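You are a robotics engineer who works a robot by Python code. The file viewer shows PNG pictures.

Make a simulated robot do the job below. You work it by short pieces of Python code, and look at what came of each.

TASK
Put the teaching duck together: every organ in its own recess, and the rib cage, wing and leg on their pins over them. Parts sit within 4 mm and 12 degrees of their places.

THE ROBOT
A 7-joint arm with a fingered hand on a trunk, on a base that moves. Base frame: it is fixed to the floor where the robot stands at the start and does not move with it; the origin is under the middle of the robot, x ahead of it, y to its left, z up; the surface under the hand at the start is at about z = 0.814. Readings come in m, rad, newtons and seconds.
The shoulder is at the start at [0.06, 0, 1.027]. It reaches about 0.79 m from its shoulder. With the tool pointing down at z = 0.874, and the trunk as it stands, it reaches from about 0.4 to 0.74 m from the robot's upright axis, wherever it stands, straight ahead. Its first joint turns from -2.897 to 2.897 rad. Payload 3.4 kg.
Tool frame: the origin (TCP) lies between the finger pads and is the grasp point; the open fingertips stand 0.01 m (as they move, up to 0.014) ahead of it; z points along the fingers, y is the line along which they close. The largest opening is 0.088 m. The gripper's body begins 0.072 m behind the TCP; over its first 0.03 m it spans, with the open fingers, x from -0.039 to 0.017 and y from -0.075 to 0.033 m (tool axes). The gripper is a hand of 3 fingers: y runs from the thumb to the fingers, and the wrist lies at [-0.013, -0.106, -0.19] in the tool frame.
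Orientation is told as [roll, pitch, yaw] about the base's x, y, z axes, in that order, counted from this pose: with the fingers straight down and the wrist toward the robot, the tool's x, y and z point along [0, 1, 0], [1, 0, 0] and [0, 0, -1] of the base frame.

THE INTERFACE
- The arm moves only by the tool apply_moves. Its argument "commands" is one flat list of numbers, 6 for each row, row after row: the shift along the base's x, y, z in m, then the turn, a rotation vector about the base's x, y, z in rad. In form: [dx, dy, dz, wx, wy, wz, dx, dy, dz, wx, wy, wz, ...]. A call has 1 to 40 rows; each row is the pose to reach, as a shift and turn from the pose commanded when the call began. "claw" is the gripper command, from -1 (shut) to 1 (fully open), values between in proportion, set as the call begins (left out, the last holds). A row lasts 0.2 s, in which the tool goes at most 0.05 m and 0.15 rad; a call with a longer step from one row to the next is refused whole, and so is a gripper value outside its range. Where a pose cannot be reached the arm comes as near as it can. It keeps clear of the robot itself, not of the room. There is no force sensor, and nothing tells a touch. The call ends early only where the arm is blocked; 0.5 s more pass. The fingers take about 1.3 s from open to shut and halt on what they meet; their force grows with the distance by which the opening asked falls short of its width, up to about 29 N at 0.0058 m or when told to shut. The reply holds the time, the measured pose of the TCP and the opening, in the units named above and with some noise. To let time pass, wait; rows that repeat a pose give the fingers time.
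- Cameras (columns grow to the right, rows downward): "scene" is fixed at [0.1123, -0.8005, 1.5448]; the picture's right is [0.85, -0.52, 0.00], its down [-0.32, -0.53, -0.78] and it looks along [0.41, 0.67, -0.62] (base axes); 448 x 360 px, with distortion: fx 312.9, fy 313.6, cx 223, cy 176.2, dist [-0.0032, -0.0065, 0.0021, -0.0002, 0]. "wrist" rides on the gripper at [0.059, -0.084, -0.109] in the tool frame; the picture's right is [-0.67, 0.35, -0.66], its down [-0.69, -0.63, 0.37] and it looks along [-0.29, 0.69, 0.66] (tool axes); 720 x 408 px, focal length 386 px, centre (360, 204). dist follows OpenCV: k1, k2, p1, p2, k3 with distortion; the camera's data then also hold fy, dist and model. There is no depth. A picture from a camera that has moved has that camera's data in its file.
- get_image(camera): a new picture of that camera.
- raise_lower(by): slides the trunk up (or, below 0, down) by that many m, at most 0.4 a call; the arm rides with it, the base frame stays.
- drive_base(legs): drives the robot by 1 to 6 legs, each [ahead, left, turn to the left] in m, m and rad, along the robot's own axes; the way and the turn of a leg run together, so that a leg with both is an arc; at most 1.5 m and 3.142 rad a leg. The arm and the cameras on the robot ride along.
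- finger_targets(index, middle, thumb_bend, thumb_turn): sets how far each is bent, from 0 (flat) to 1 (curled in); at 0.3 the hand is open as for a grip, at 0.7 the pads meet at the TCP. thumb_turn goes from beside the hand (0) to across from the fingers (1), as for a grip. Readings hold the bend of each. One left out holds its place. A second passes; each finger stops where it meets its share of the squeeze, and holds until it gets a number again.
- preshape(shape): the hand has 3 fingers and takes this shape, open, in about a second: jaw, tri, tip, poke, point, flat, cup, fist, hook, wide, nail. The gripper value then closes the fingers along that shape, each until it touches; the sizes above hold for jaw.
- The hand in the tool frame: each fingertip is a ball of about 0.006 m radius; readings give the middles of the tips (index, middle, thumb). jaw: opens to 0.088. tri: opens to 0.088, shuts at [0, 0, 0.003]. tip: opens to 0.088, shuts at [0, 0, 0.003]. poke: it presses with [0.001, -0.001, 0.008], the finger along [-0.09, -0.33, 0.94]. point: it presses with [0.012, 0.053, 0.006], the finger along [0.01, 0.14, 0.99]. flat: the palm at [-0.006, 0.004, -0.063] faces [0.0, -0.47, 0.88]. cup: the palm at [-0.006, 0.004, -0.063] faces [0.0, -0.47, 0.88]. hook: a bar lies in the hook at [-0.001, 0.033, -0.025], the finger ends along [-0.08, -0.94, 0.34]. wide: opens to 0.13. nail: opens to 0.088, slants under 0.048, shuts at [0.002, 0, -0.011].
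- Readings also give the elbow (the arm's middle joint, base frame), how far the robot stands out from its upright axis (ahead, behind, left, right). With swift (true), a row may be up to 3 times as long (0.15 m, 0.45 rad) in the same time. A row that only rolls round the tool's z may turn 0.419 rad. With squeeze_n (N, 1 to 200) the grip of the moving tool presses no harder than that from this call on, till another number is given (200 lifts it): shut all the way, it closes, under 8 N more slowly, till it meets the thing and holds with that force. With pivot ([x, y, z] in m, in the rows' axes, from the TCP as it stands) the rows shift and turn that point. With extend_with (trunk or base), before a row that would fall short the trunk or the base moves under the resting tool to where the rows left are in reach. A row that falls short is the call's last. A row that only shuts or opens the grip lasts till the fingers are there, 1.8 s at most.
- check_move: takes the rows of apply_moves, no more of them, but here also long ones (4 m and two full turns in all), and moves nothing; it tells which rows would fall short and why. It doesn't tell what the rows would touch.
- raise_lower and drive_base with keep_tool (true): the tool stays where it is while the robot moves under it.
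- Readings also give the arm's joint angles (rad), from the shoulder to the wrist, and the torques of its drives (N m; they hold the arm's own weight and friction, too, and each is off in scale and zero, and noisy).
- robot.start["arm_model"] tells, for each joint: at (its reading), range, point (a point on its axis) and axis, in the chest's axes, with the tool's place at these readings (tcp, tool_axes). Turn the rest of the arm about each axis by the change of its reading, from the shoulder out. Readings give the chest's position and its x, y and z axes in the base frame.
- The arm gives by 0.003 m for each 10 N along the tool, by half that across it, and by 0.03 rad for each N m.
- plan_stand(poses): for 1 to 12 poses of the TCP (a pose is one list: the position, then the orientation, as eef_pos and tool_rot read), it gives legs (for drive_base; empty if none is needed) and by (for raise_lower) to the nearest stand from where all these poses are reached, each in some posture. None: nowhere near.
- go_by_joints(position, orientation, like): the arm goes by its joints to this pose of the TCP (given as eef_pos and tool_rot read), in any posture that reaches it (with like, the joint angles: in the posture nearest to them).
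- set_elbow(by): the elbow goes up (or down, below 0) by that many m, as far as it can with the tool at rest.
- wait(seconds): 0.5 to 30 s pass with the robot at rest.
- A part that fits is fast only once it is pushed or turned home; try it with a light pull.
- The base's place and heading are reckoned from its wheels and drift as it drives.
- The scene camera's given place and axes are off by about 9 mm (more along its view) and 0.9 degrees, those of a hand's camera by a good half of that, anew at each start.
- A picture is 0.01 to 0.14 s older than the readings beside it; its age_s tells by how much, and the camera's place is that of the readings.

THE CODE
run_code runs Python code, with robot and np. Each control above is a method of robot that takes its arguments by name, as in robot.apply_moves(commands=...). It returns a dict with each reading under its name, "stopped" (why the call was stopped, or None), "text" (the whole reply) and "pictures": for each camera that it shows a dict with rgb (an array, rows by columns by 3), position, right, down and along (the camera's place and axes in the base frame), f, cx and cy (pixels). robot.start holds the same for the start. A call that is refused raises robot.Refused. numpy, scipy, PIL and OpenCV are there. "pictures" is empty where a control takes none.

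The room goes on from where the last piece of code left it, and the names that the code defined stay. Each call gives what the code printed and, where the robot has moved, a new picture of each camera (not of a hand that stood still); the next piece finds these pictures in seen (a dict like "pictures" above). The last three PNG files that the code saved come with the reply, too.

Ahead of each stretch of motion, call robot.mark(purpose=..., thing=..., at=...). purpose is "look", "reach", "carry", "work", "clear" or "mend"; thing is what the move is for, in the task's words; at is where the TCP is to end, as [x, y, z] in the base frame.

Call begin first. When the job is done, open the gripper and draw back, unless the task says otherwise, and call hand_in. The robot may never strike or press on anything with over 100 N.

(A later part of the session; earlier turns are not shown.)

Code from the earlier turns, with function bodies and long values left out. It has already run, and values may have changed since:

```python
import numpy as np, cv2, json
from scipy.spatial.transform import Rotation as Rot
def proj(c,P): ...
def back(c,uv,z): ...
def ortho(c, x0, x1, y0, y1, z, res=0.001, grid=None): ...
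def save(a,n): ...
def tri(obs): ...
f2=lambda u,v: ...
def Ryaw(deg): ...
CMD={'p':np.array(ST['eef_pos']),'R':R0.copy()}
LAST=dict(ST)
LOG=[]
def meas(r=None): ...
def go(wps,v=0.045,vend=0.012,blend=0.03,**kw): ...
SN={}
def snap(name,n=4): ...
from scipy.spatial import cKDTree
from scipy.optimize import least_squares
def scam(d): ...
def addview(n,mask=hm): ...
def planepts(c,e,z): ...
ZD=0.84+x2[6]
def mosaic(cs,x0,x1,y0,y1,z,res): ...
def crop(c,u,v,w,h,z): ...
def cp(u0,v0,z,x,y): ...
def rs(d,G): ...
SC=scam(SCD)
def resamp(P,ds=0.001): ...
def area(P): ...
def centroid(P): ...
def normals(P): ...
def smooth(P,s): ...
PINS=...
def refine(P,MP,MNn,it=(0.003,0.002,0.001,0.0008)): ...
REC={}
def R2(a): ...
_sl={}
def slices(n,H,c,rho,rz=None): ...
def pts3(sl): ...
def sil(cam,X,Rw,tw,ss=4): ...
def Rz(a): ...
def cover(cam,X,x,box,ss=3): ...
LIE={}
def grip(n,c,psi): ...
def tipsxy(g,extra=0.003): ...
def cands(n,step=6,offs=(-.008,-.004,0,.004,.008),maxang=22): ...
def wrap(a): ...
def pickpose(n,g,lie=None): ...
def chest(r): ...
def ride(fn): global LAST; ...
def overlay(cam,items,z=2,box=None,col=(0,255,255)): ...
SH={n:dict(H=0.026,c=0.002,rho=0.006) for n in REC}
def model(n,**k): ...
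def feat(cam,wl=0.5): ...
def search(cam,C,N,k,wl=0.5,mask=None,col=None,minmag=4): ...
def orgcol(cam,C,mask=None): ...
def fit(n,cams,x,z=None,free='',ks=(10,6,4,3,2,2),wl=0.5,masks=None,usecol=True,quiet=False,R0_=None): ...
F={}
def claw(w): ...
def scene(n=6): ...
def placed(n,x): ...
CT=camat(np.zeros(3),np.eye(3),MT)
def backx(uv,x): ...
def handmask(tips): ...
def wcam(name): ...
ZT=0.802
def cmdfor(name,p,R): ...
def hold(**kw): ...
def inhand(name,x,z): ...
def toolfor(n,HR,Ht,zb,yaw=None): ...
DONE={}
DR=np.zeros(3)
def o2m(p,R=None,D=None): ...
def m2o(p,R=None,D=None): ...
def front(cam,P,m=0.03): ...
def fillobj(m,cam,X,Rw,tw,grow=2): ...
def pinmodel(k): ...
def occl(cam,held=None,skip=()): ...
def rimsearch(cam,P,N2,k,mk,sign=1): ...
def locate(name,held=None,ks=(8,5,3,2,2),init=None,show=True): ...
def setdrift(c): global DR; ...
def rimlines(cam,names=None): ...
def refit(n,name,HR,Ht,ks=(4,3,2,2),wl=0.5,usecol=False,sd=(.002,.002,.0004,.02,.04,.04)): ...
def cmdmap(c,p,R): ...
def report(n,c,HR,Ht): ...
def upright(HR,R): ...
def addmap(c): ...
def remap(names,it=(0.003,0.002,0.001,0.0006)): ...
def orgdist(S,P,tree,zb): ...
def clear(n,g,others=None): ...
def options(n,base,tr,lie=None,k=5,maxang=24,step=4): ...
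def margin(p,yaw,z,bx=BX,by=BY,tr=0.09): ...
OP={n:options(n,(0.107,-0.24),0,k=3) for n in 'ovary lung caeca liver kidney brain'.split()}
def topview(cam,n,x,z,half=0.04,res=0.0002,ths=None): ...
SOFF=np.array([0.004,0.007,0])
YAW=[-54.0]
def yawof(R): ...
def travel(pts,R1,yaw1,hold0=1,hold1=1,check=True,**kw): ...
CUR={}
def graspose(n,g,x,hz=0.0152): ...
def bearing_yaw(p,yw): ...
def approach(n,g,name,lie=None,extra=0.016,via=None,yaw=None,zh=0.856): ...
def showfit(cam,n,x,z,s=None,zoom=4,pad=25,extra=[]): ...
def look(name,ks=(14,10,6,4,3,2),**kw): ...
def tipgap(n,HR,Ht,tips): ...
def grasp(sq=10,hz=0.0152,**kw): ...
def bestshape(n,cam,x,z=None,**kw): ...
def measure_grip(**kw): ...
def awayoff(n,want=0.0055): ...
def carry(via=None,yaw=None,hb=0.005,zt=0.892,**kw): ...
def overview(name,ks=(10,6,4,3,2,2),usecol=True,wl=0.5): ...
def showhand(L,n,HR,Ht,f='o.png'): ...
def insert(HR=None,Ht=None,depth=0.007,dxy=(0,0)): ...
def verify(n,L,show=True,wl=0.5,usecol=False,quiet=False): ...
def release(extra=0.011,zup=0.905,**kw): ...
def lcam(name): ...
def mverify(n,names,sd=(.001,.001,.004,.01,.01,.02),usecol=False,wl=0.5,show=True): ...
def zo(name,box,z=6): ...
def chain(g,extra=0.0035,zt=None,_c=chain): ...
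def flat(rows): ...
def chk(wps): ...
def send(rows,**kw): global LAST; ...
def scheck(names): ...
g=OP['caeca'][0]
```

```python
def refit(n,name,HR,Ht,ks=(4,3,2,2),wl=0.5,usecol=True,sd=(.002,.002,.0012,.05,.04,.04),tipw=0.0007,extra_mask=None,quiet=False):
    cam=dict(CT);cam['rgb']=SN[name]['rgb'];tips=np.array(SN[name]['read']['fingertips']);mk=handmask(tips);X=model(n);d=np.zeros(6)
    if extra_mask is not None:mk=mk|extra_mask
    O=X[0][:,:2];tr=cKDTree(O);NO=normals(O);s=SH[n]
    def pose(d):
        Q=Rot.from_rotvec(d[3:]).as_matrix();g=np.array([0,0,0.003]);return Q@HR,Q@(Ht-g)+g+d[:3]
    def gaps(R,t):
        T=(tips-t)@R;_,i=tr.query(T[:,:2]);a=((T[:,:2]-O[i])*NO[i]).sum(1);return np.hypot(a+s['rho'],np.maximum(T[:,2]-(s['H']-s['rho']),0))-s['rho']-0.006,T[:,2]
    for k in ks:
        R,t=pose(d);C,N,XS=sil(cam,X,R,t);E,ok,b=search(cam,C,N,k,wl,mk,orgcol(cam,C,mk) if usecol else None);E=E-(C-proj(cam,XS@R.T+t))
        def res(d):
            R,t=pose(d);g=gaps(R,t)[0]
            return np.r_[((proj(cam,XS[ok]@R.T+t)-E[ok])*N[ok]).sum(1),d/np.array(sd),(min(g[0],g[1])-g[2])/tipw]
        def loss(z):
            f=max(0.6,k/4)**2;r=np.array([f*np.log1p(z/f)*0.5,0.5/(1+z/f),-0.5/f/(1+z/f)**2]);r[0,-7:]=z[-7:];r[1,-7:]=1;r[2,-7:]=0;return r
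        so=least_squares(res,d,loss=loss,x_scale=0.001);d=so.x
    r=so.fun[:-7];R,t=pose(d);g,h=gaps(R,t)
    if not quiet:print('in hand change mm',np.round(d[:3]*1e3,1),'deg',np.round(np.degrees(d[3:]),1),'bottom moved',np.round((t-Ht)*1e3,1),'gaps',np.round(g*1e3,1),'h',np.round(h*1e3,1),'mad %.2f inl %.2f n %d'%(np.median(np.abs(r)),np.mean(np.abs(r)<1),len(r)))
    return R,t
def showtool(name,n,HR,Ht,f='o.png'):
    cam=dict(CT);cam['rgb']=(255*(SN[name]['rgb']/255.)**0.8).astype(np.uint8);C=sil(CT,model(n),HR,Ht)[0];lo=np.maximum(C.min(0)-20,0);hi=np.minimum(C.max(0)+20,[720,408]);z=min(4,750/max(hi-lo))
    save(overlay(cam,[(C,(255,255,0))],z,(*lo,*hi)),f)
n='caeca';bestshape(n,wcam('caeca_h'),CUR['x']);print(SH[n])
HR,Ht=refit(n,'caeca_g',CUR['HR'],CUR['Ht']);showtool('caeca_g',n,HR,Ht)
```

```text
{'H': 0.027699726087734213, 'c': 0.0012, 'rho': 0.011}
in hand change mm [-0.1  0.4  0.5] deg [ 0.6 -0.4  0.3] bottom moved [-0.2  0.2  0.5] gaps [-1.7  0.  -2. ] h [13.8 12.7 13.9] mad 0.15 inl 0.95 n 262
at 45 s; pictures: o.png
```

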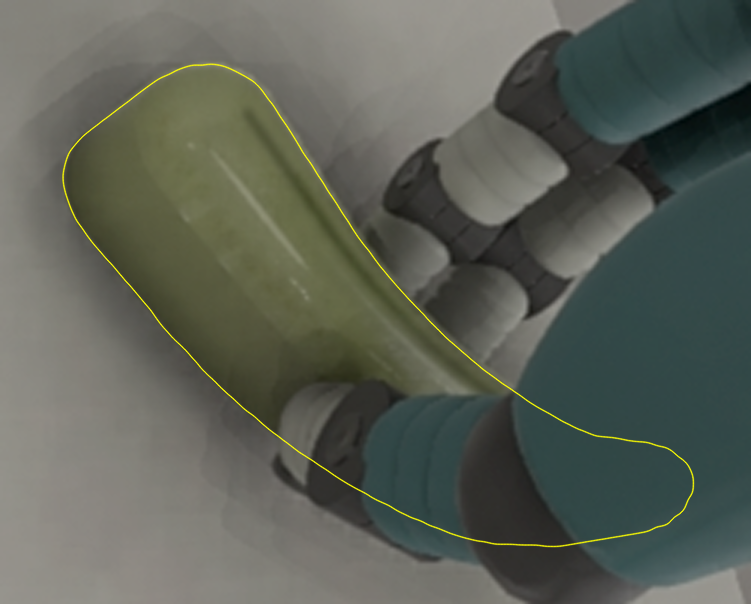

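```python
CUR.update(HR=HR,Ht=Ht)
def overview(name,ks=(10,6,4,3,2,2),usecol=True,wl=0.5,rk=(6,4,3,2,2)):
    n,HR,Ht=CUR['n'],CUR['HR'],CUR['Ht'];snap(name)
    CUR['re']=refit(n,name,HR,Ht,ks=rk,usecol=usecol,wl=wl,sd=(.0015,.0015,.0015,.04,.05,.03))
    L=locate(name,(n,*CUR['re']),ks=ks);setdrift(L);CUR['L']=L;addmap(L);CUR['oname']=name
    report(n,L,HR,Ht);report(n,L,*CUR['re']);showhand(L,n,*CUR['re']);return L
def showhand(L,n,HR,Ht,f='o.png'):
    C=sil(CT,model(n),HR,Ht)[0];A=np.vstack([C]+rimlines(L,[n]));lo=np.maximum(A.min(0)-20,0);hi=np.minimum(A.max(0)+20,[720,408]);z=min(4,750/max(hi-lo))
    o=dict(L);o['rgb']=(255*(L['rgb']/255.)**0.75).astype(np.uint8)
    save(overlay(o,rimlines(L)+[(C,(255,255,0))],z,(*lo,*hi)),f)
L=carry(hb=0.007)
```

```text
t 49.2 at [ 0.4684 -0.0838  0.857 ] err [ 0.2 -1.8  2.6] [ 0.1 -0.1  0.1] w 0.0104 q [ 0.7  0.1  1.   2.5  1.5  0.3 -2. ] chest z 1.0258
in hand change mm [0.1 0.3 0.5] deg [ 4.2  0.7 -0.1] bottom moved [ 0.3 -0.6  0.6] gaps [-1.9 -0.4 -2.4] h [13.4 14.1 14. ] mad 0.15 inl 1.00 n 267
locate d mm [-0.2 -0.4  0.9] deg [-0.12 -0.07  0.  ] mad 0.16 inl 0.94 n 777
drift [ 3.  -5.3] -0.02 dz 2.5
caeca off mm [-0.13 -0.83] bottom over top mm 8.0 rot deg [-0.1 -0.1  0.1]
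caeca off mm [-0.76 -1.06] bottom over top mm 7.4 rot deg [-2.6  3.3  0.3]
at 49 s; pictures: scene, wrist, o.png
```

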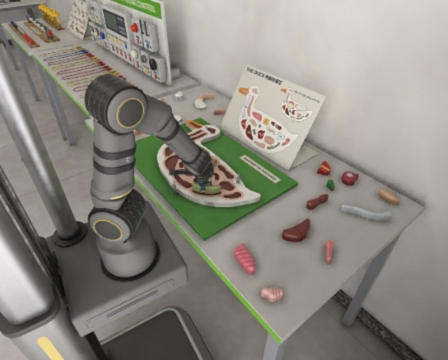

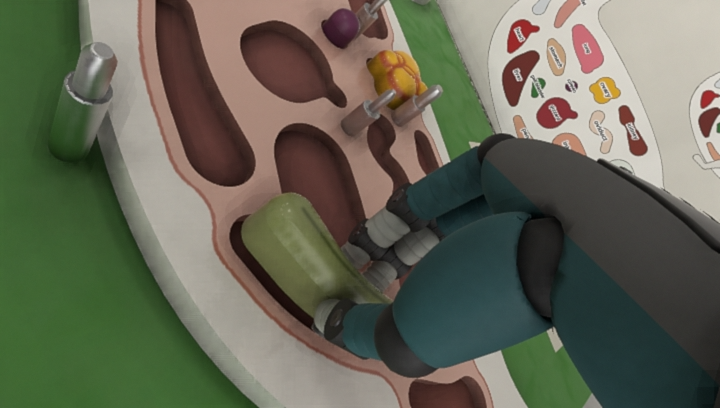

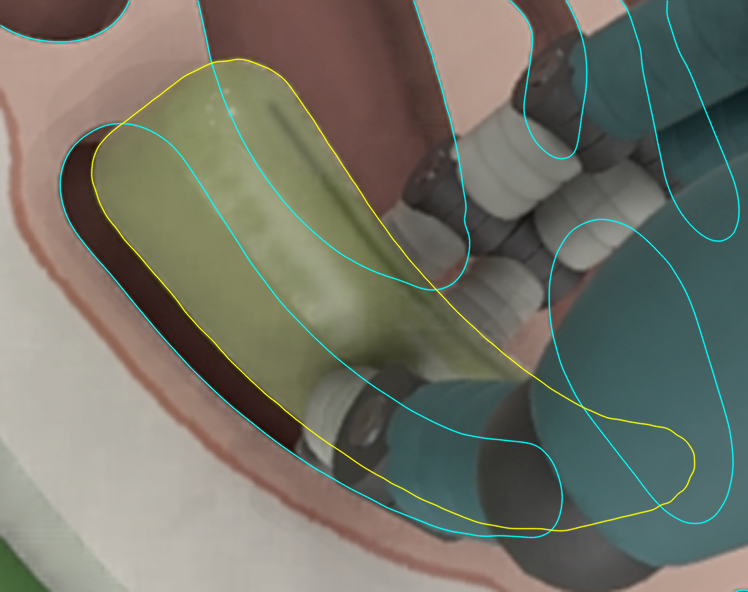

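```python
def mixed(f=0.6):
    R1,t1=CUR['re'];w=Rot.from_matrix(R1@CUR['HR'].T).as_rotvec();w[0]*=f;return Rot.from_rotvec(w).as_matrix()@CUR['HR'],t1
L2=insert(*mixed())
```

```text
t 50.5 at [ 0.4688 -0.0812  0.8441] err [0.4 0.1 3.1] [-0.2 -0.1 -0. ] w 0.0101 q [ 0.7  0.2  0.9  2.5  2.   0.2 -2.5] chest z 1.0259
locate d mm [-0.8 -0.1  1.4] deg [-0.1   0.02 -0.15] mad 0.13 inl 0.94 n 720
caeca off mm [-0.33 -0.22] bottom over top mm -5.2 rot deg [-0.3  0.1 -0.2]
tips [[0.0055, 0.0086, 0.0027], [-0.0101, 0.0086, 0.0029], [-0.0003, -0.0141, 0.0023]]
at 51 s; pictures: scene, wrist, o.png
```

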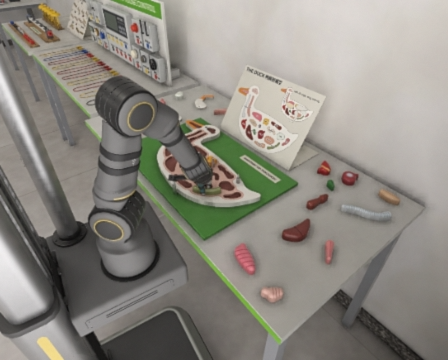

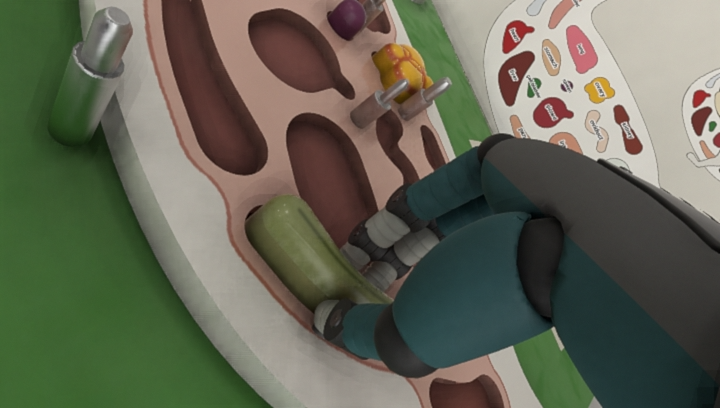

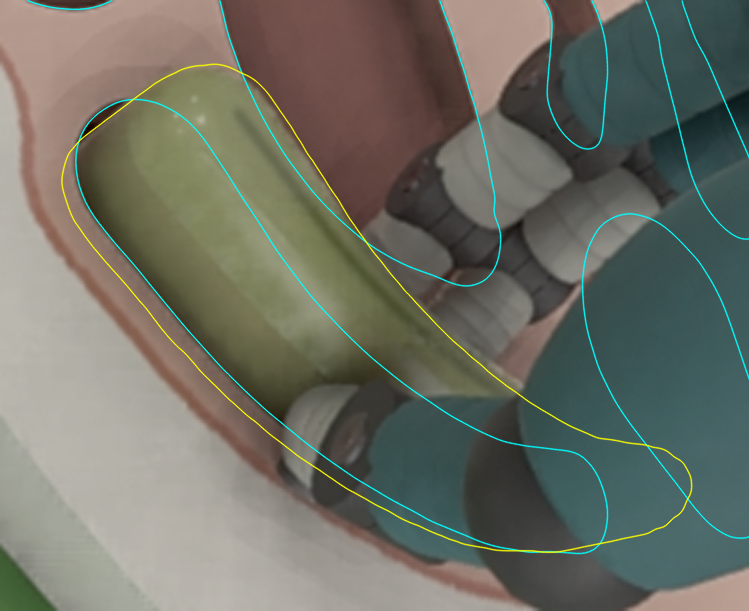

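```python
L=release()
mverify('ovary',['ovary_v','caeca_o','caeca_i','caeca_v'],usecol=True)
_sl.clear();remap(['pancreas'],it=(0.004,0.003,0.003,0.002,0.001,0.0006));remap([n for n in REC if n not in DONE])
save(np.hstack([crop(SN['caeca_o'],30,25,110,150,5),crop(SN['caeca_i'],35,0,110,150,5)]),'c.png')
o=ortho(L,0.37,0.53,-0.13,0.19,ZD,0.0003)
for n,P in REC.items(): cv2.polylines(o,[np.round(np.c_[(0.19-P[:,1])/.0003,(0.53-P[:,0])/.0003]*16).astype(np.int32)],True,(0,255,0),1,cv2.LINE_AA,4)
save(o,'o.png')
```

```text
t 51.8 at [ 0.47   -0.0814  0.8434] err [ 1.6 -0.1  2.4] [-0.2 -0.1 -0. ] w 0.0209 q [ 0.7  0.2  0.9  2.5  2.   0.2 -2.5] chest z 1.0258
t 53.2 at [ 0.4691 -0.0823  0.9073] err [ 0.7 -1.   2.3] [0.  0.1 0. ] w 0.0219 q [ 0.8 -0.3  1.1  2.5  1.4  0.6 -1.7] chest z 1.0259
locate d mm [-0.3  0.6  0.7] deg [-0.09 -0.07 -0.19] mad 0.12 inl 0.97 n 1465
seat caeca mm [0.  0.  2.7] deg [-0.1  0.   0.6] mad 0.15 n 162
seat ovary mm [ 0.7 -0.5 -0.5] deg [-0.3  0.4 -2.7] mad 0.56 n 378
at 53 s; pictures: scene, wrist, v.png, c.png, o.png
```

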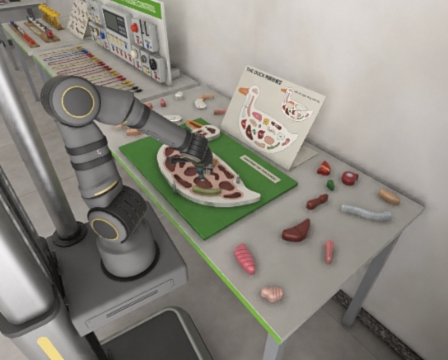

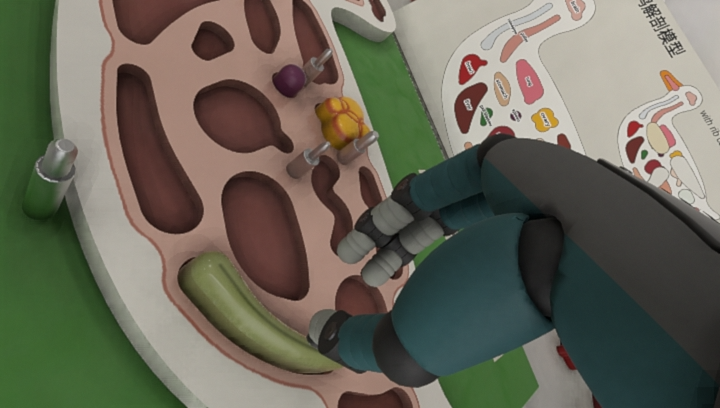

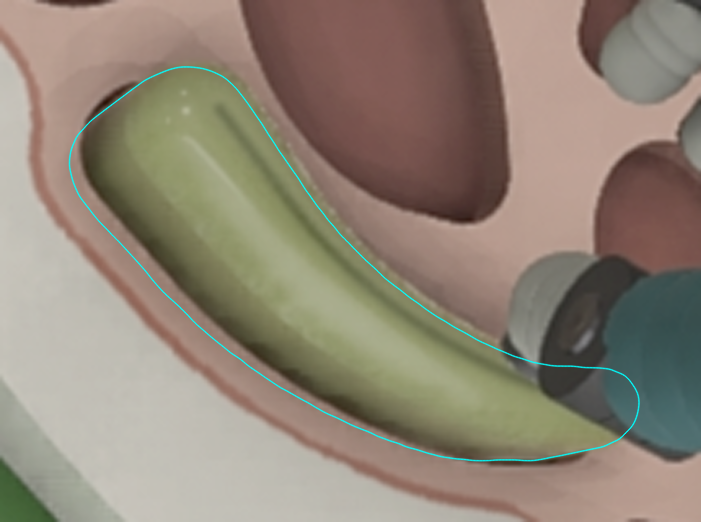

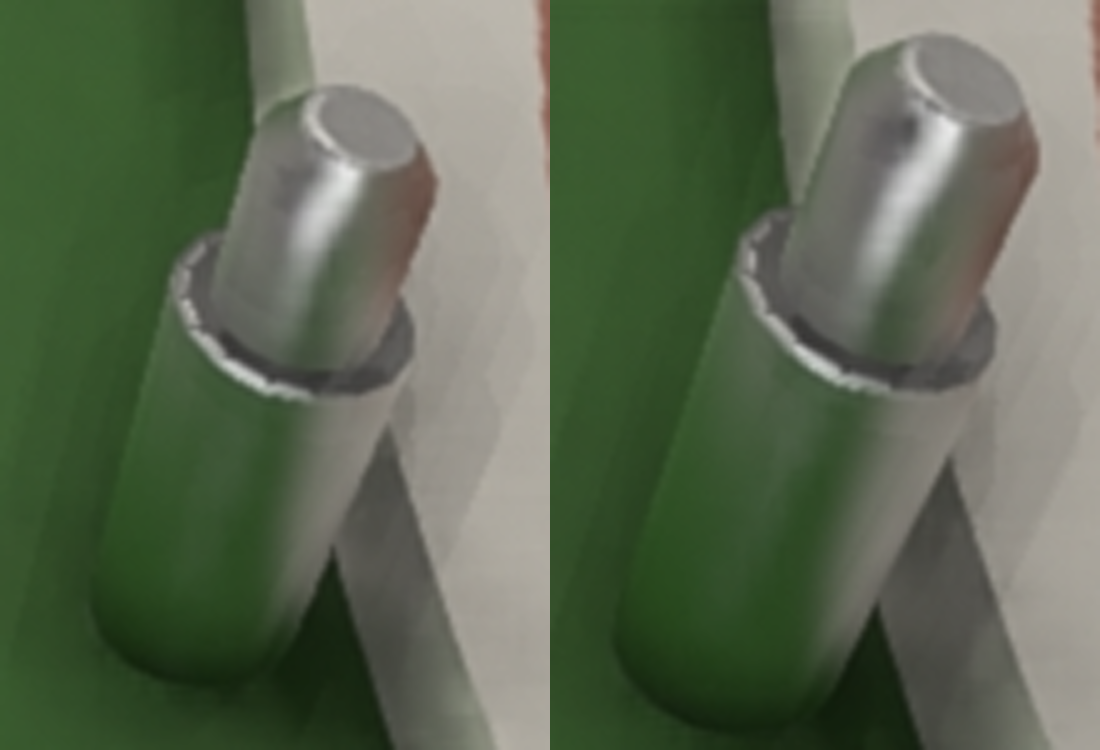

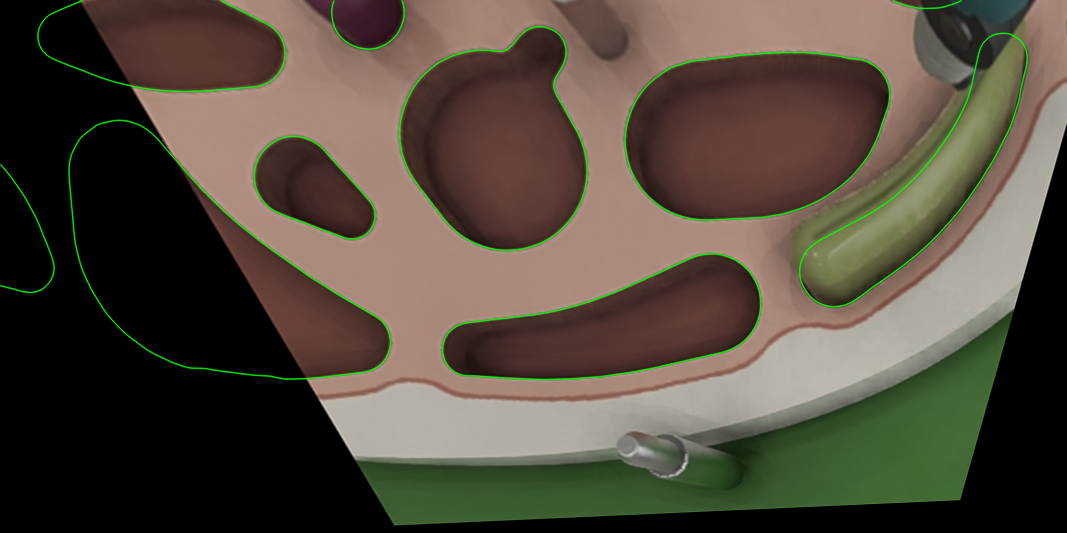

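```python
Lo,Li,Lv=[lcam('caeca_'+k) for k in 'oiv']
a=cp(30,25,5,363,127);b=cp(35,0,5,966-550,77)
print(tri([(Lo,a),(Li,b),(Lv,(65,146))]),back(Lo,np.array(a),0.870),back(Li,np.array(b),0.870))
a=cp(30,25,5,293,312);b=cp(35,0,5,868-550,298)
print(tri([(Lo,a),(Li,b)]),back(Lo,np.array(a),0.8545),back(Li,np.array(b),0.8545))
a=cp(30,25,5,195,615);print(back(Lo,np.array(a),0.8149))
PINS['leg_k']=tuple(back(Li,np.array(b),0.8545)[:2])
LIE['stomach'][2]=np.radians(-165)
for b in ((0.27,-0.24),(0.33,-0.24),(0.39,-0.24)):
    print(b)
    for n in 'kidney gall heart stomach gizzard liver tongue windpipe'.split(): options(n,b,0.09,lie=LIE[n]+SOFF,k=1)
```

```text
(array([ 0.39026227, -0.02124591,  0.8710951 ]), [array([-0.3,  0.1]), array([0.4, 0.1]), array([-0.1, -0.1])]) [ 0.3905336 -0.0202342  0.87     ] [ 0.39049658 -0.02009066  0.87      ]
(array([ 0.39016891, -0.02058789,  0.85334054]), [array([-0.2, -0.1]), array([0.2, 0.2])]) [ 0.39002587 -0.02148337  0.8545    ] [ 0.3898518  -0.02157617  0.8545    ]
[ 0.39074342 -0.02004105  0.8149    ]
(0.27, -0.24)
kidney 0 pick -87 place 4 o4 w15 q5 pin34 ovary50 reach 113/17 s1.9
gall 0 pick -29 place -44 o4 w21 q6 pin24 splee9 reach 94/93 s1.8
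heart 0 pick -38 place 144 o0 w35 q4 pin15 none50 reach 22/103 s1.6
stomach 0 pick -5 place 160 o0 w30 q8 pin24 splee36 reach -42/100 s7.2
gizzard 0 pick 9 place -4 o0 w60 q9 pin10 ovary16 reach 11/38 s3.9
liver 0 pick 88 place -40 o0 w45 q3 pin54 splee43 reach 100/124 s1.4
tongue 0 pick 139 place 20 o0 w16 q12 pin150 none50 reach 18/-11 s3.7
windpipe 0 pick -126 place 116 o0 w13 q18 pin60 none50 reach -56/50 s9.6
(0.33, -0.24)
kidney 0 pick 89 place -180 o0 w17 q13 pin30 ovary45 reach 119/6 s2.5
gall 0 pick -29 place -44 o4 w21 q6 pin24 splee9 reach 152/91 s1.8
heart 0 pick -38 place 144 o0 w35 q4 pin15 none50 reach 79/130 s1.6
stomach 0 pick 7 place 172 o0 w29 q4 pin30 splee42 reach 5/115 s1.7
gizzard 0 pick -71 place -84 o0 w51 q14 pin4 splee25 reach 13/33 s3.4
liver 0 pick 88 place -40 o0 w45 q3 pin54 splee43 reach 40/120 s1.4
tongue 0 pick 139 place 20 o0 w16 q12 pin150 none50 reach 25/10 s1.6
windpipe 0 pick -126 place 116 o0 w13 q18 pin60 none50 reach 2/82 s3.8
(0.39, -0.24)
kidney 0 pick -91 place 0 o4 w15 q7 pin33 ovary48 reach 98/-29 s6.2
gall 0 pick -29 place -44 o4 w21 q6 pin24 splee9 reach 109/91 s1.8
heart 0 pick -38 place 144 o0 w35 q4 pin15 none50 reach 136/150 s1.6
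stomach 0 pick 7 place 172 o0 w29 q4 pin30 splee42 reach 59/130 s1.2
gizzard 0 pick -103 place -116 o-4 w57 q8 pin29 splee7 reach 17/33 s3.0
liver 0 pick 88 place -40 o0 w45 q3 pin54 splee43 reach -20/107 s4.4
tongue 0 pick 139 place 20 o0 w16 q12 pin150 none50 reach 21/25 s1.6
windpipe 0 pick -146 place 96 o0 w12 q3 pin52 none50 reach 23/133 s0.6
at 53 s; pictures: none, as the robot has not moved
```

```python
robot.mark(purpose='reach',thing='kidney',at=[0.783,-0.29,0.82])
r=ride(lambda:robot.raise_lower(by=0.088))
s=scene(4)
print([np.round(proj(SC,np.array(p)),1) for p in [(0.107+0.173,-0.243-0.105,0.874+0.088),(0.107+0.173,-0.243-0.105,0.795+0.088)]])
save(overlay(s,[proj(SC,np.array([(0.11+x,-0.243+y,z) for x,y in((0.173,-0.105),(0.173,0.164),(-0.101,0.164),(-0.101,-0.105))])) for z in (0.962,0.883)],5,(40,170,240,350)),'o.png')
```

```text
stopped None t 54.8 base [0.1057, -0.2397, -0.0] chest [ 0.1083 -0.2358  1.1135] -0.0003 tcp [ 0.4682 -0.0822  0.9938] err [-0.9 -1.2  1.2] [ 0.08  0.16 -0.02]
[array([184.5, 243.3]), array([186.7, 263.9])]
at 55 s; pictures: scene, wrist, o.png
```

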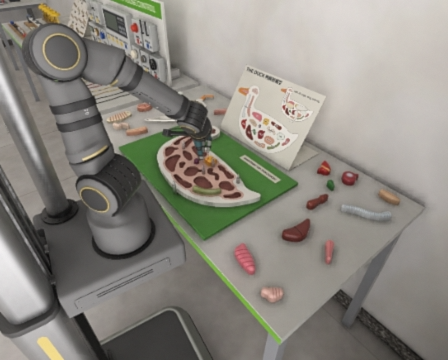

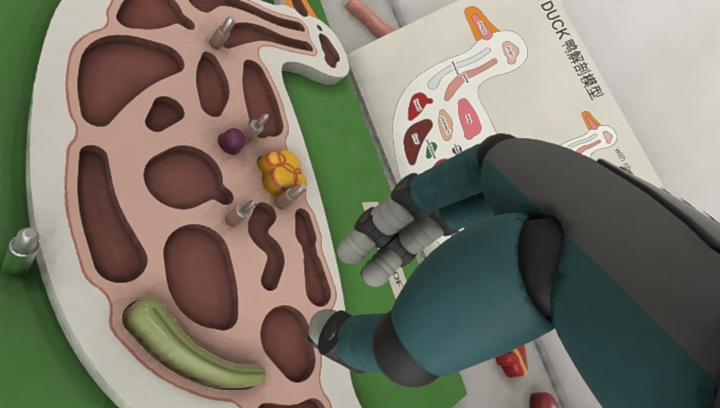

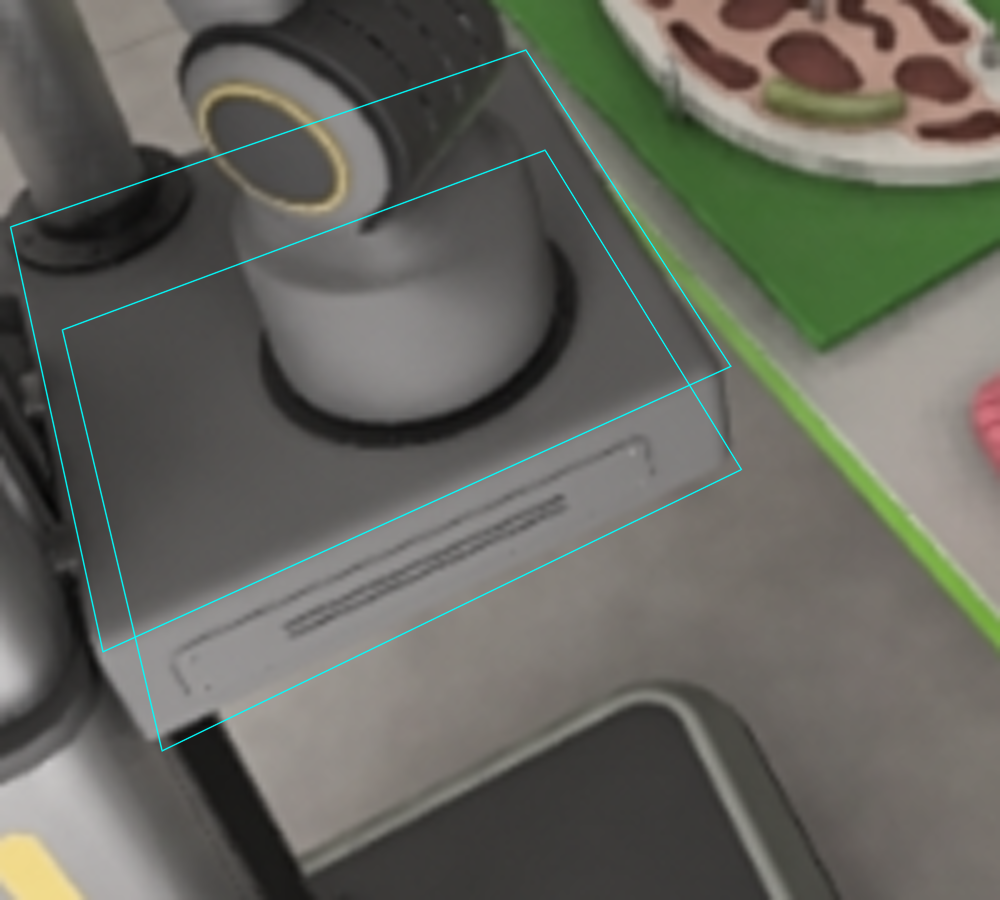

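```python
snap('b_up');L=locate('b_up');addmap(L);_sl.clear();remap([n for n in REC if n not in DONE])
mverify('caeca',['caeca_v','b_up'],usecol=True)
r=ride(lambda:robot.drive_base(legs=[[0.25,0,0]]))
print(r['text'])
snap('b0')
```

```text
locate d mm [-0.8 -0.   1.2] deg [-0.15 -0.   -0.15] mad 0.10 inl 0.99 n 2758
seat caeca mm [1.1 0.1 0.3] deg [-1.9 -0.1 -0.5] mad 0.18 n 358
stopped None t 56.7 base [0.3515, -0.2391, -0.007] chest [ 0.3529 -0.2361  1.1127] -0.005 tcp [ 0.7141 -0.0851  0.9942] err [-0.3 -2.1  2.4] [-0.13  0.11  0.07]
time: 56.7
eef_pos: [0.7141, -0.0851, 0.9942]
tool_rot: [-0.003, -0.049, 0.796]
width: 0.0219
shape: jaw
bend: [0.6, 0.6, 0.59, 1.0]
fingertips: [[0.0056, 0.0166, 0.0032], [-0.0091, 0.0171, 0.0031], [-0.0002, -0.0177, 0.002]]
joint angles: [0.848, -0.314, 1.059, 2.512, 1.424, 0.602, -1.7]
joint torques: [-0.74, -0.14, -2.2, -5.31, 0.37, 0.08, 0.01]
elbow: [0.3936, -0.1673, 1.3659]
trunk travel left (down, up): [-0.587, 0.003]
robot x, y, heading: [0.3515, -0.2391, -0.007]
stands out: [0.406, 0.275, 0.269, 0.27]
chest position: [0.3529, -0.2361, 1.1127]
chest axes: [[1.0, -0.005, 0.0011], [0.005, 1.0, -0.0008], [-0.0011, 0.0008, 1.0]]
at 57 s; pictures: scene, wrist
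```

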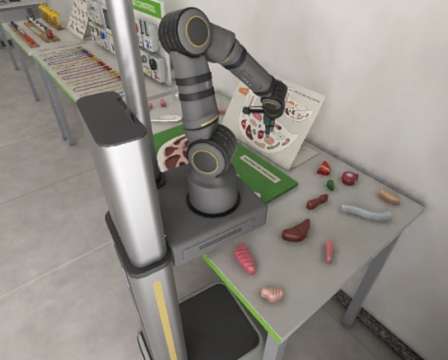

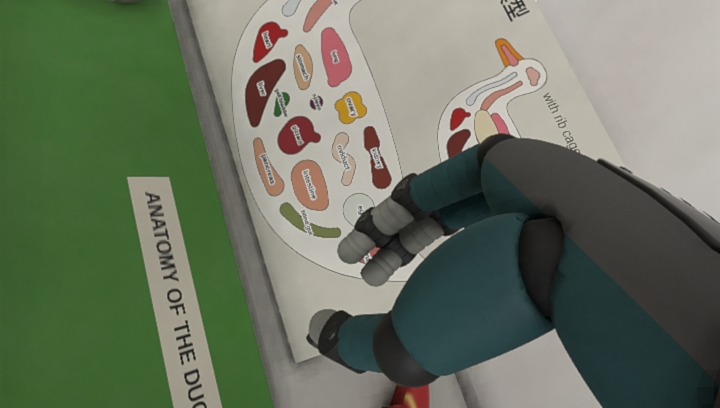

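```python
cb=wcam('b0');La=lcam('a4')
pa=[back(La,np.array(q),0.8149) for q in (f2(409,35),f2(442,112))];pb=[back(cb,np.array(q,float),0.8149) for q in ((169,177),(127,177))]
print(pa,pb,np.round((np.array(pa)-pb)*1e3,1))
DR=np.r_[(np.array(pa)-pb).mean(0)[:2],DR[2]]
BASE=(0.353+DR[0],-0.237+DR[1])
LM={n:LIE[n]+SOFF for n in LIE}
xk=fit('kidney',[wcam('a1'),wcam('a2')],F['kidney'][0],free='H',quiet=True)[0];LM['kidney']=xk+[0.003,-0.0045,0]
for n in ('gall','stomach'):
    x,_,_=fit(n,[wcam('a1')],LIE[n]+[0.002,0.009,0],free='H');
    x2,_,_=fit(n,[wcam('a1')],x+[0,0,np.pi],free='H');LM[n]=x+[0.003,-0.0045,0]
OP={n:options(n,BASE,0.087,lie=LM[n],k=3) for n in 'kidney gall heart gizzard stomach liver'.split()}
```

```text
[array([0.72805143, 0.04727521, 0.8149    ]), array([0.69901586, 0.04396658, 0.8149    ])] [array([0.72267235, 0.05163302, 0.8149    ]), array([0.69297996, 0.04774   , 0.8149    ])] [[ 5.4 -4.4  0. ]
 [ 6.  -3.8  0. ]]
gall xy [ 0.8872 -0.258 ] th 10.4 z 0.8020 {'H': 27.1, 'c': 1.2, 'rho': 11.0} mad 0.13 inl 1.00 n 188
gall xy [ 0.8865 -0.2616] th 215.9 z 0.8020 {'H': 20.5, 'c': 1.2, 'rho': 11.0} mad 0.46 inl 0.64 n 187
stomach xy [ 1.0107 -0.4057] th -166.8 z 0.8020 {'H': 26.2, 'c': 1.2, 'rho': 11.0} mad 0.11 inl 1.00 n 207
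stomach xy [ 1.0112 -0.4048] th 14.3 z 0.8020 {'H': 25.8, 'c': 1.2, 'rho': 11.0} mad 0.59 inl 0.67 n 205
kidney 0 pick 90 place -180 o0 w17 q12 pin30 ovary46 reach 141/-16 s4.6
kidney 1 pick -93 place -4 o4 w15 q11 pin31 ovary47 reach 136/-12 s5.1
gall 0 pick -33 place -44 o4 w21 q7 pin24 splee9 reach 146/92 s1.9
gall 1 pick 62 place 52 o0 w35 q17 pin35 splee28 reach 107/10 s2.9
gall 2 pick -109 place -120 o0 w35 q23 pin48 splee39 reach 55/67 s3.1
heart 0 pick -38 place 144 o0 w35 q9 pin15 none50 reach 107/140 s2.0
heart 1 pick -70 place 112 o-4 w40 q17 pin26 none50 reach 60/138 s3.8
heart 2 pick 106 place -72 o0 w42 q19 pin25 none50 reach -8/-5 s5.7
gizzard 0 pick 29 place 16 o0 w58 q12 pin22 splee6 reach 80/8 s3.2
gizzard 1 pick -83 place -96 o-4 w53 q10 pin17 splee21 reach 23/25 s3.3
gizzard 2 pick 1 place -12 o0 w60 q23 pin5 ovary15 reach 102/33 s5.8
stomach 0 pick 5 place 172 o0 w29 q4 pin30 splee42 reach 32/129 s1.2
stomach 1 pick -22 place 144 o0 w33 q23 pin16 splee27 reach 46/131 s4.2
stomach 2 pick 33 place -160 o0 w31 q18 pin31 splee40 reach -6/82 s5.2
liver 0 pick 92 place -36 o0 w44 q1 pin54 splee44 reach 12/122 s1.4
liver 1 pick -104 place 128 o0 w45 q14 pin63 splee47 reach 4/80 s3.6
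liver 2 pick -76 place 156 o0 w44 q19 pin57 splee45 reach -43/122 s8.4
at 57 s; pictures: none, as the robot has not moved
```

```python
YAW[0]=yawof(CMD['R']);YAW[0]=wrap(YAW[0])
def precheck(n,g,lie,yk=None,yp=None,via=[]):
    p,yw=graspose(n,g,np.r_[m2o(np.r_[lie[:2],0])[:2],lie[2]]);q=m2o(np.r_[g['c'],0.842]);y0=yawof(CMD['R'])
    yk=bearing_yaw(p,yw) if yk is None else yk+wrap(yw-yk);yp=bearing_yaw(q,g['a']) if yp is None else yp+wrap(g['a']-yp)
    up=lambda a:np.r_[a[:2],0.91];rows=[]
    for a in np.linspace(0,1,7)[1:]: rows.append((CMD['p']+(up(p)-CMD['p'])*a,Ryaw(y0+(yk-y0)*a)))
    rows+=[(p,Ryaw(yk)),(up(p),Ryaw(yk))];P=np.array([up(p)]+[np.array(v) for v in via]+[up(q)]);s=np.r_[0,np.cumsum(np.linalg.norm(np.diff(P,axis=0),axis=1))];s/=s[-1]
    for a in np.linspace(0,1,13)[1:]: rows.append((np.array([np.interp(a,s,P[:,k]) for k in range(3)]),Ryaw(yk+(yp-yk)*a)))
    rows.append((q,Ryaw(yp)))
    c=[]
    for pp,R in rows:c.append((pp,R))
    t=chk(rows).split('\n')[0];print(n,'yaw %d > %d > %d'%(y0,yk,yp),t);return t.startswith('every')
def flat(rows):
    c=[];prev=np.zeros(3)
    for p,R in rows:
        w=Rot.from_matrix(R@CMD['R'].T).as_rotvec();a=np.linalg.norm(w)
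        if a>1e-6: w=min([w*(1+k*2*np.pi/a) for k in(-1,0,1)],key=lambda v:np.linalg.norm(v-prev))
        prev=w;c+=list(np.array(p)-CMD['p'])+list(w)
    return [float(x) for x in c]
g=OP['kidney'][0]
if precheck('kidney',g,LM['kidney']):
    cam=approach('kidney',g,'kidney',lie=LM['kidney'],extra=0.022,via=[np.array([0.77,-0.26,0.91])])
```

```text
kidney yaw 45 > 90 > 180 every row is in reach
t 59.6 at [ 0.7792 -0.2968  0.8587] err [-0.  -0.2  2.7] [ 0.   0.  -0.2] w 0.0369 q [ 0.9  0.8  0.6  1.8  0.2  0.9 -2.2] chest z 1.1143
kidney xy [ 0.7791 -0.2962] th -90.0 z 0.8020 {'H': 26.8, 'c': 1.2, 'rho': 11.0} mad 0.15 inl 0.97 n 362
  moved from expected [-1.4  0. ] -0.2
at 60 s; pictures: scene, wrist, o.png
```

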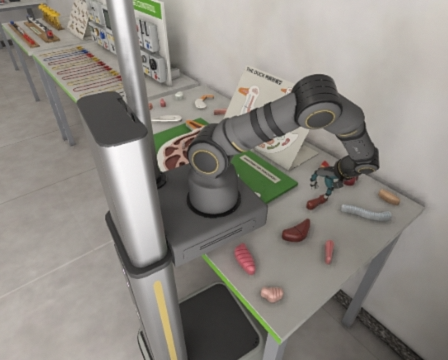

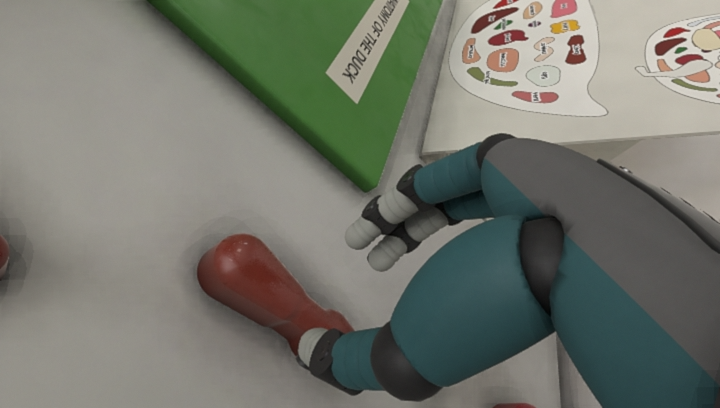

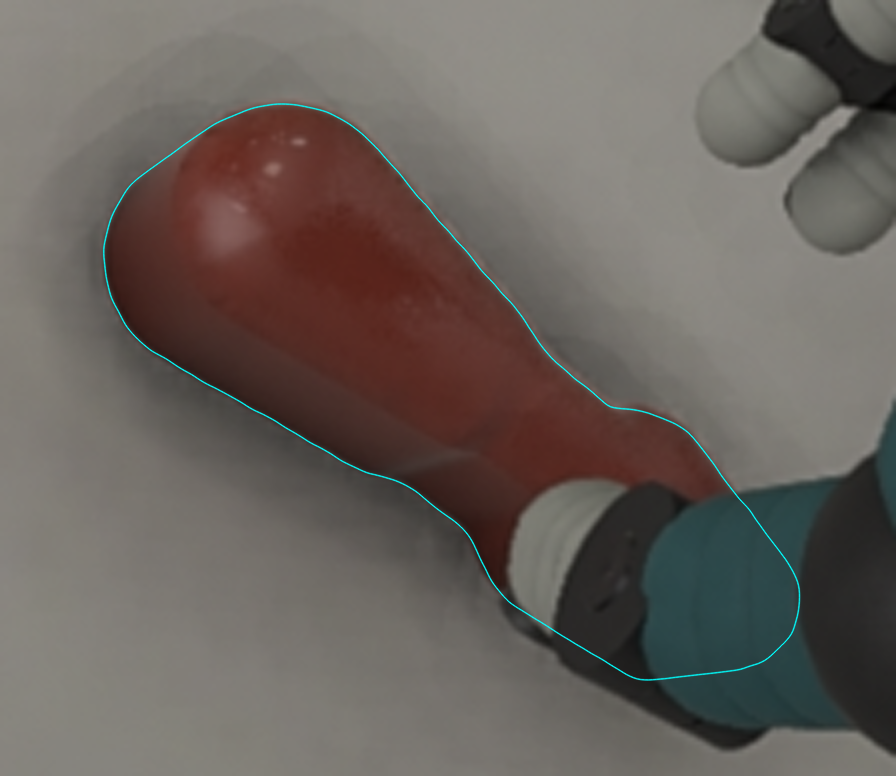

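```python
def measure_grip(wl=0.5,usecol=True):
    n=CUR['n'];name=n+'_g';snap(name);cam=wcam(name);kw=dict(wl=wl,usecol=usecol)
    bestshape(n,wcam(CUR['hov']),CUR['x'],**kw)
    x,z,s=fit(n,[cam],CUR['x'],ks=(10,6,4,3,2),**kw);HR,Ht=inhand(name,x,ZT)
    print('  pushed',np.round((x-CUR['x'])[:2]*1e3,1),round(np.degrees(x[2]-CUR['x'][2]),1),'Ht',np.round(Ht*1e3,1))
    R1,t1=refit(n,name,HR,Ht,sd=(.002,.002,.001,.04,.02,.04),**kw);CUR.update(HR=R1,Ht=t1,xg=x,tips=LAST['fingertips']);showtool(name,n,R1,t1,'g.png')
    g,h=tipgap(n,R1,t1,LAST['fingertips']);tilt=np.degrees(np.arccos(np.clip(-R1[2,2],-1,1)))
    ok=g[2]<0.3 and min(g[:2])<0.3 and g.min()>-4 and h.max()<17 and tilt<8;print('grip ok',ok,'tilt %.1f'%tilt);return ok
def grasp(sq=10,hz=0.012,**kw):
    n,g=CUR['n'],CUR['g'];p,yw=graspose(n,g,CUR['x'],hz);pg,Rg=cmdfor(CUR['hov'],p,Ryaw(yw))
    go([(np.r_[pg[:2],min(CMD['p'][2],pg[2]+0.026)],Rg),(pg,Rg)],v=0.025,blend=0.01)
    r=hold(claw=-1,squeeze_n=sq);return measure_grip(**kw)
if grasp(): L=carry(yaw=180,hb=0.007)
```

```text
t 61.0 at [ 0.7778 -0.2971  0.817 ] err [-0.1 -0.9  1.9] [ 0.   0.  -0.3] w 0.0369 q [ 0.8  1.   0.5  1.7  0.2  0.8 -2.2] chest z 1.1143
t 62.6 at [ 0.7778 -0.2972  0.8172] err [-0.1 -1.   2.1] [ 0.   0.  -0.3] w 0.0129 q [ 0.8  1.   0.5  1.7  0.2  0.8 -2.2] chest z 1.1143
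kidney xy [ 0.779  -0.3027] th -90.6 z 0.8020 {'H': 23.4, 'c': 1.2, 'rho': 6.0} mad 0.14 inl 1.00 n 261
  pushed [-0.1 -6.5] -0.6 Ht [-1.2 -6.  14.7]
in hand change mm [-0.1  0.6  1.1] deg [ 0.7  0.6 -0.2] bottom moved [-0.   0.5  1. ] gaps [-1.5  0.6 -2.5] h [13.5 13.5 14.3] mad 0.14 inl 1.00 n 260
grip ok True tilt 0.8
t 66.6 at [ 0.5793 -0.0248  0.8561] err [-0.3 -0.3  2. ] [-0.2  0.1  0. ] w 0.0101 q [ 0.1  0.9  0.8  2.  -0.2  1.  -2.2] chest z 1.1135
in hand change mm [0.4 1.  1. ] deg [ 3.5 -1.9 -1.3] bottom moved [-0.1  0.3  0.6] gaps [-0.9 -0.7 -1.7] h [13.1 11.8 12.5] mad 0.13 inl 0.94 n 246
locate d mm [ 0.6 -0.2  1. ] deg [-0.02  0.08  0.01] mad 0.15 inl 0.98 n 741
drift [ 5.7 -4.1] -0.01 dz 2.6
kidney off mm [-0.02 -0.14] bottom over top mm 8.1 rot deg [-0.3  0.1  0. ]
kidney off mm [-0.33 -0.  ] bottom over top mm 7.5 rot deg [ 1.6 -3.3  1.3]
at 67 s; pictures: scene, wrist, g.png, o.png
```

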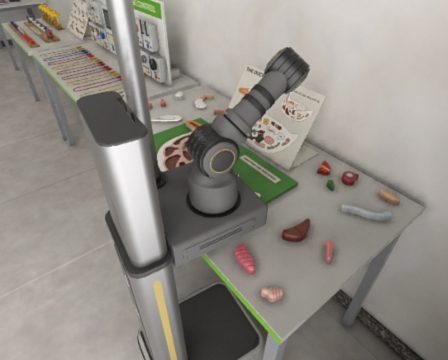

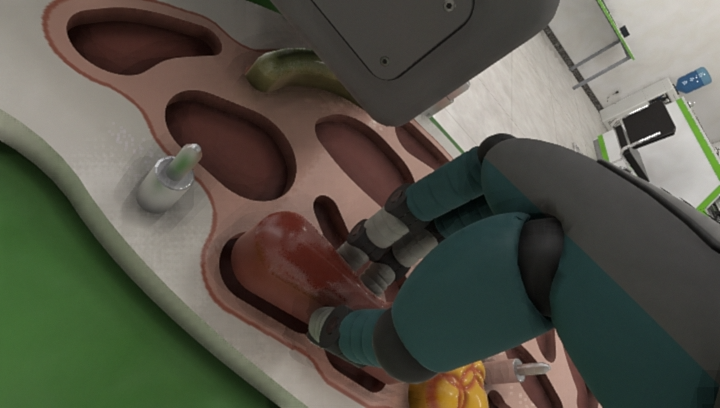

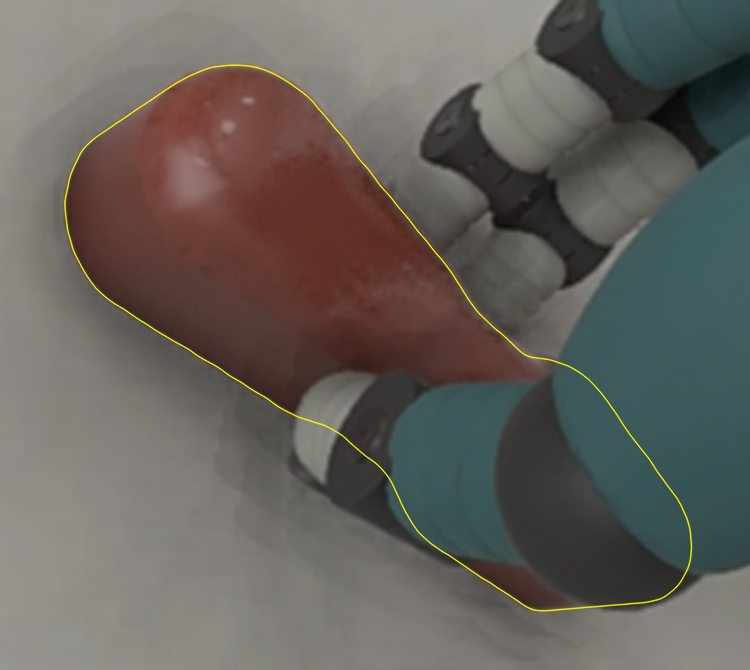

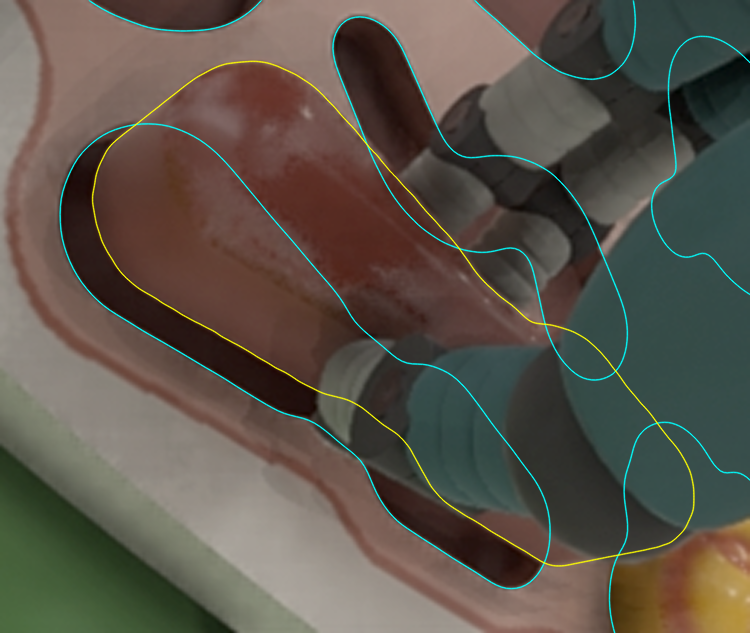

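```python
L2=insert(*mixed())
```

```text
t 67.8 at [ 0.582  -0.0233  0.8456] err [1.5 0.6 3.1] [-0.2 -0.3 -0.1] w 0.0102 q [ 0.   0.9  0.8  2.  -0.2  1.  -2.2] chest z 1.1135
locate d mm [ 0.7 -0.9  0.9] deg [ 0.07 -0.04 -0.11] mad 0.14 inl 0.98 n 621
kidney off mm [ 1.08 -0.41] bottom over top mm -3.5 rot deg [ 0.1 -0.5 -0.2]
tips [[0.0053, 0.0095, 0.0043], [-0.009, 0.0081, 0.0034], [-0.0004, -0.0172, 0.0029]]
at 68 s; pictures: scene, wrist, o.png
```

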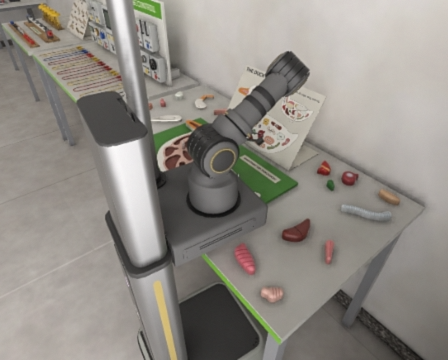

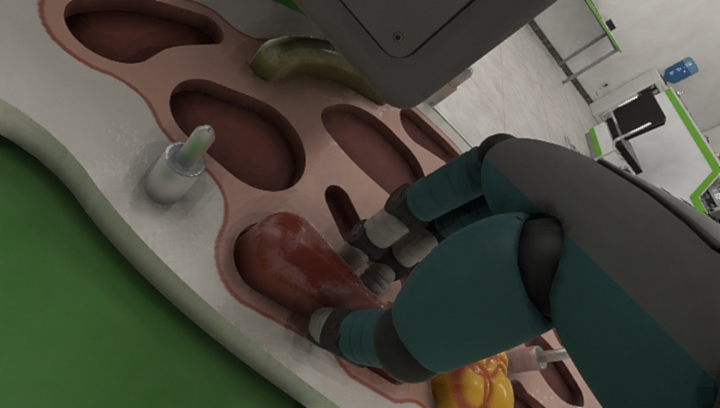

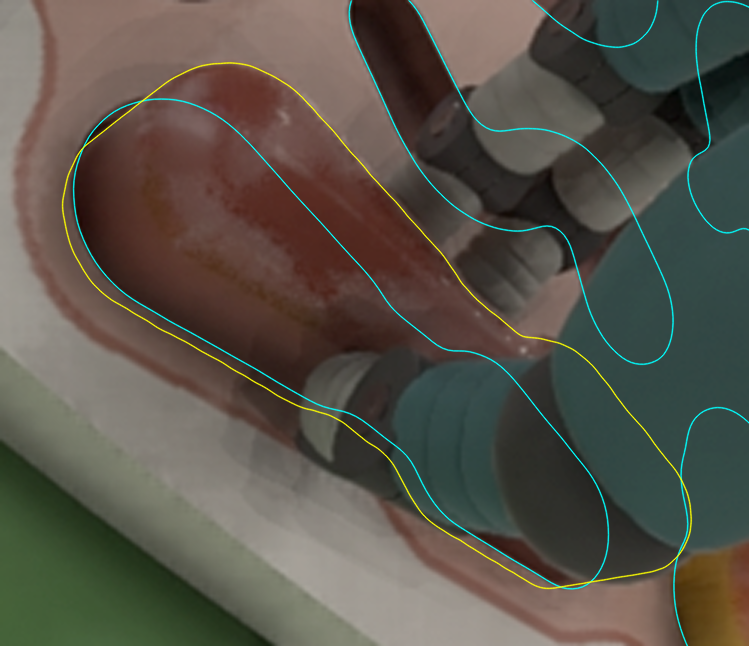

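```python
L=release(usecol=True)
mverify('caeca',['caeca_v','b_up','kidney_o'],usecol=True);
g=OP['gall'][0];precheck('gall',g,LM['gall'],via=[(0.68,-0.05,0.91)])
```

```text
t 69.3 at [ 0.582  -0.0233  0.8458] err [1.5 0.6 3.3] [-0.2 -0.3  0.1] w 0.0242 q [ 0.   0.9  0.8  2.  -0.2  1.  -2.2] chest z 1.1135
t 71.1 at [ 0.5813 -0.0249  0.9071] err [ 0.8 -1.   2.1] [-0.2 -0.3 -0. ] w 0.0234 q [ 0.1  0.8  0.9  2.  -0.1  1.1 -2.2] chest z 1.1135
locate d mm [ 0.8 -0.2  1. ] deg [ 0.08  0.01 -0.13] mad 0.11 inl 1.00 n 850
seat kidney mm [-0.2 -0.8  1.3] deg [-0.2 -0.   0.3] mad 0.24 n 182
seat caeca mm [ 1.1  0.2 -0.2] deg [-1.7  0.7 -0.2] mad 0.22 n 390
gall yaw 178 > -33 > -44 every row is in reach
at 71 s; pictures: scene, wrist, v.png
```

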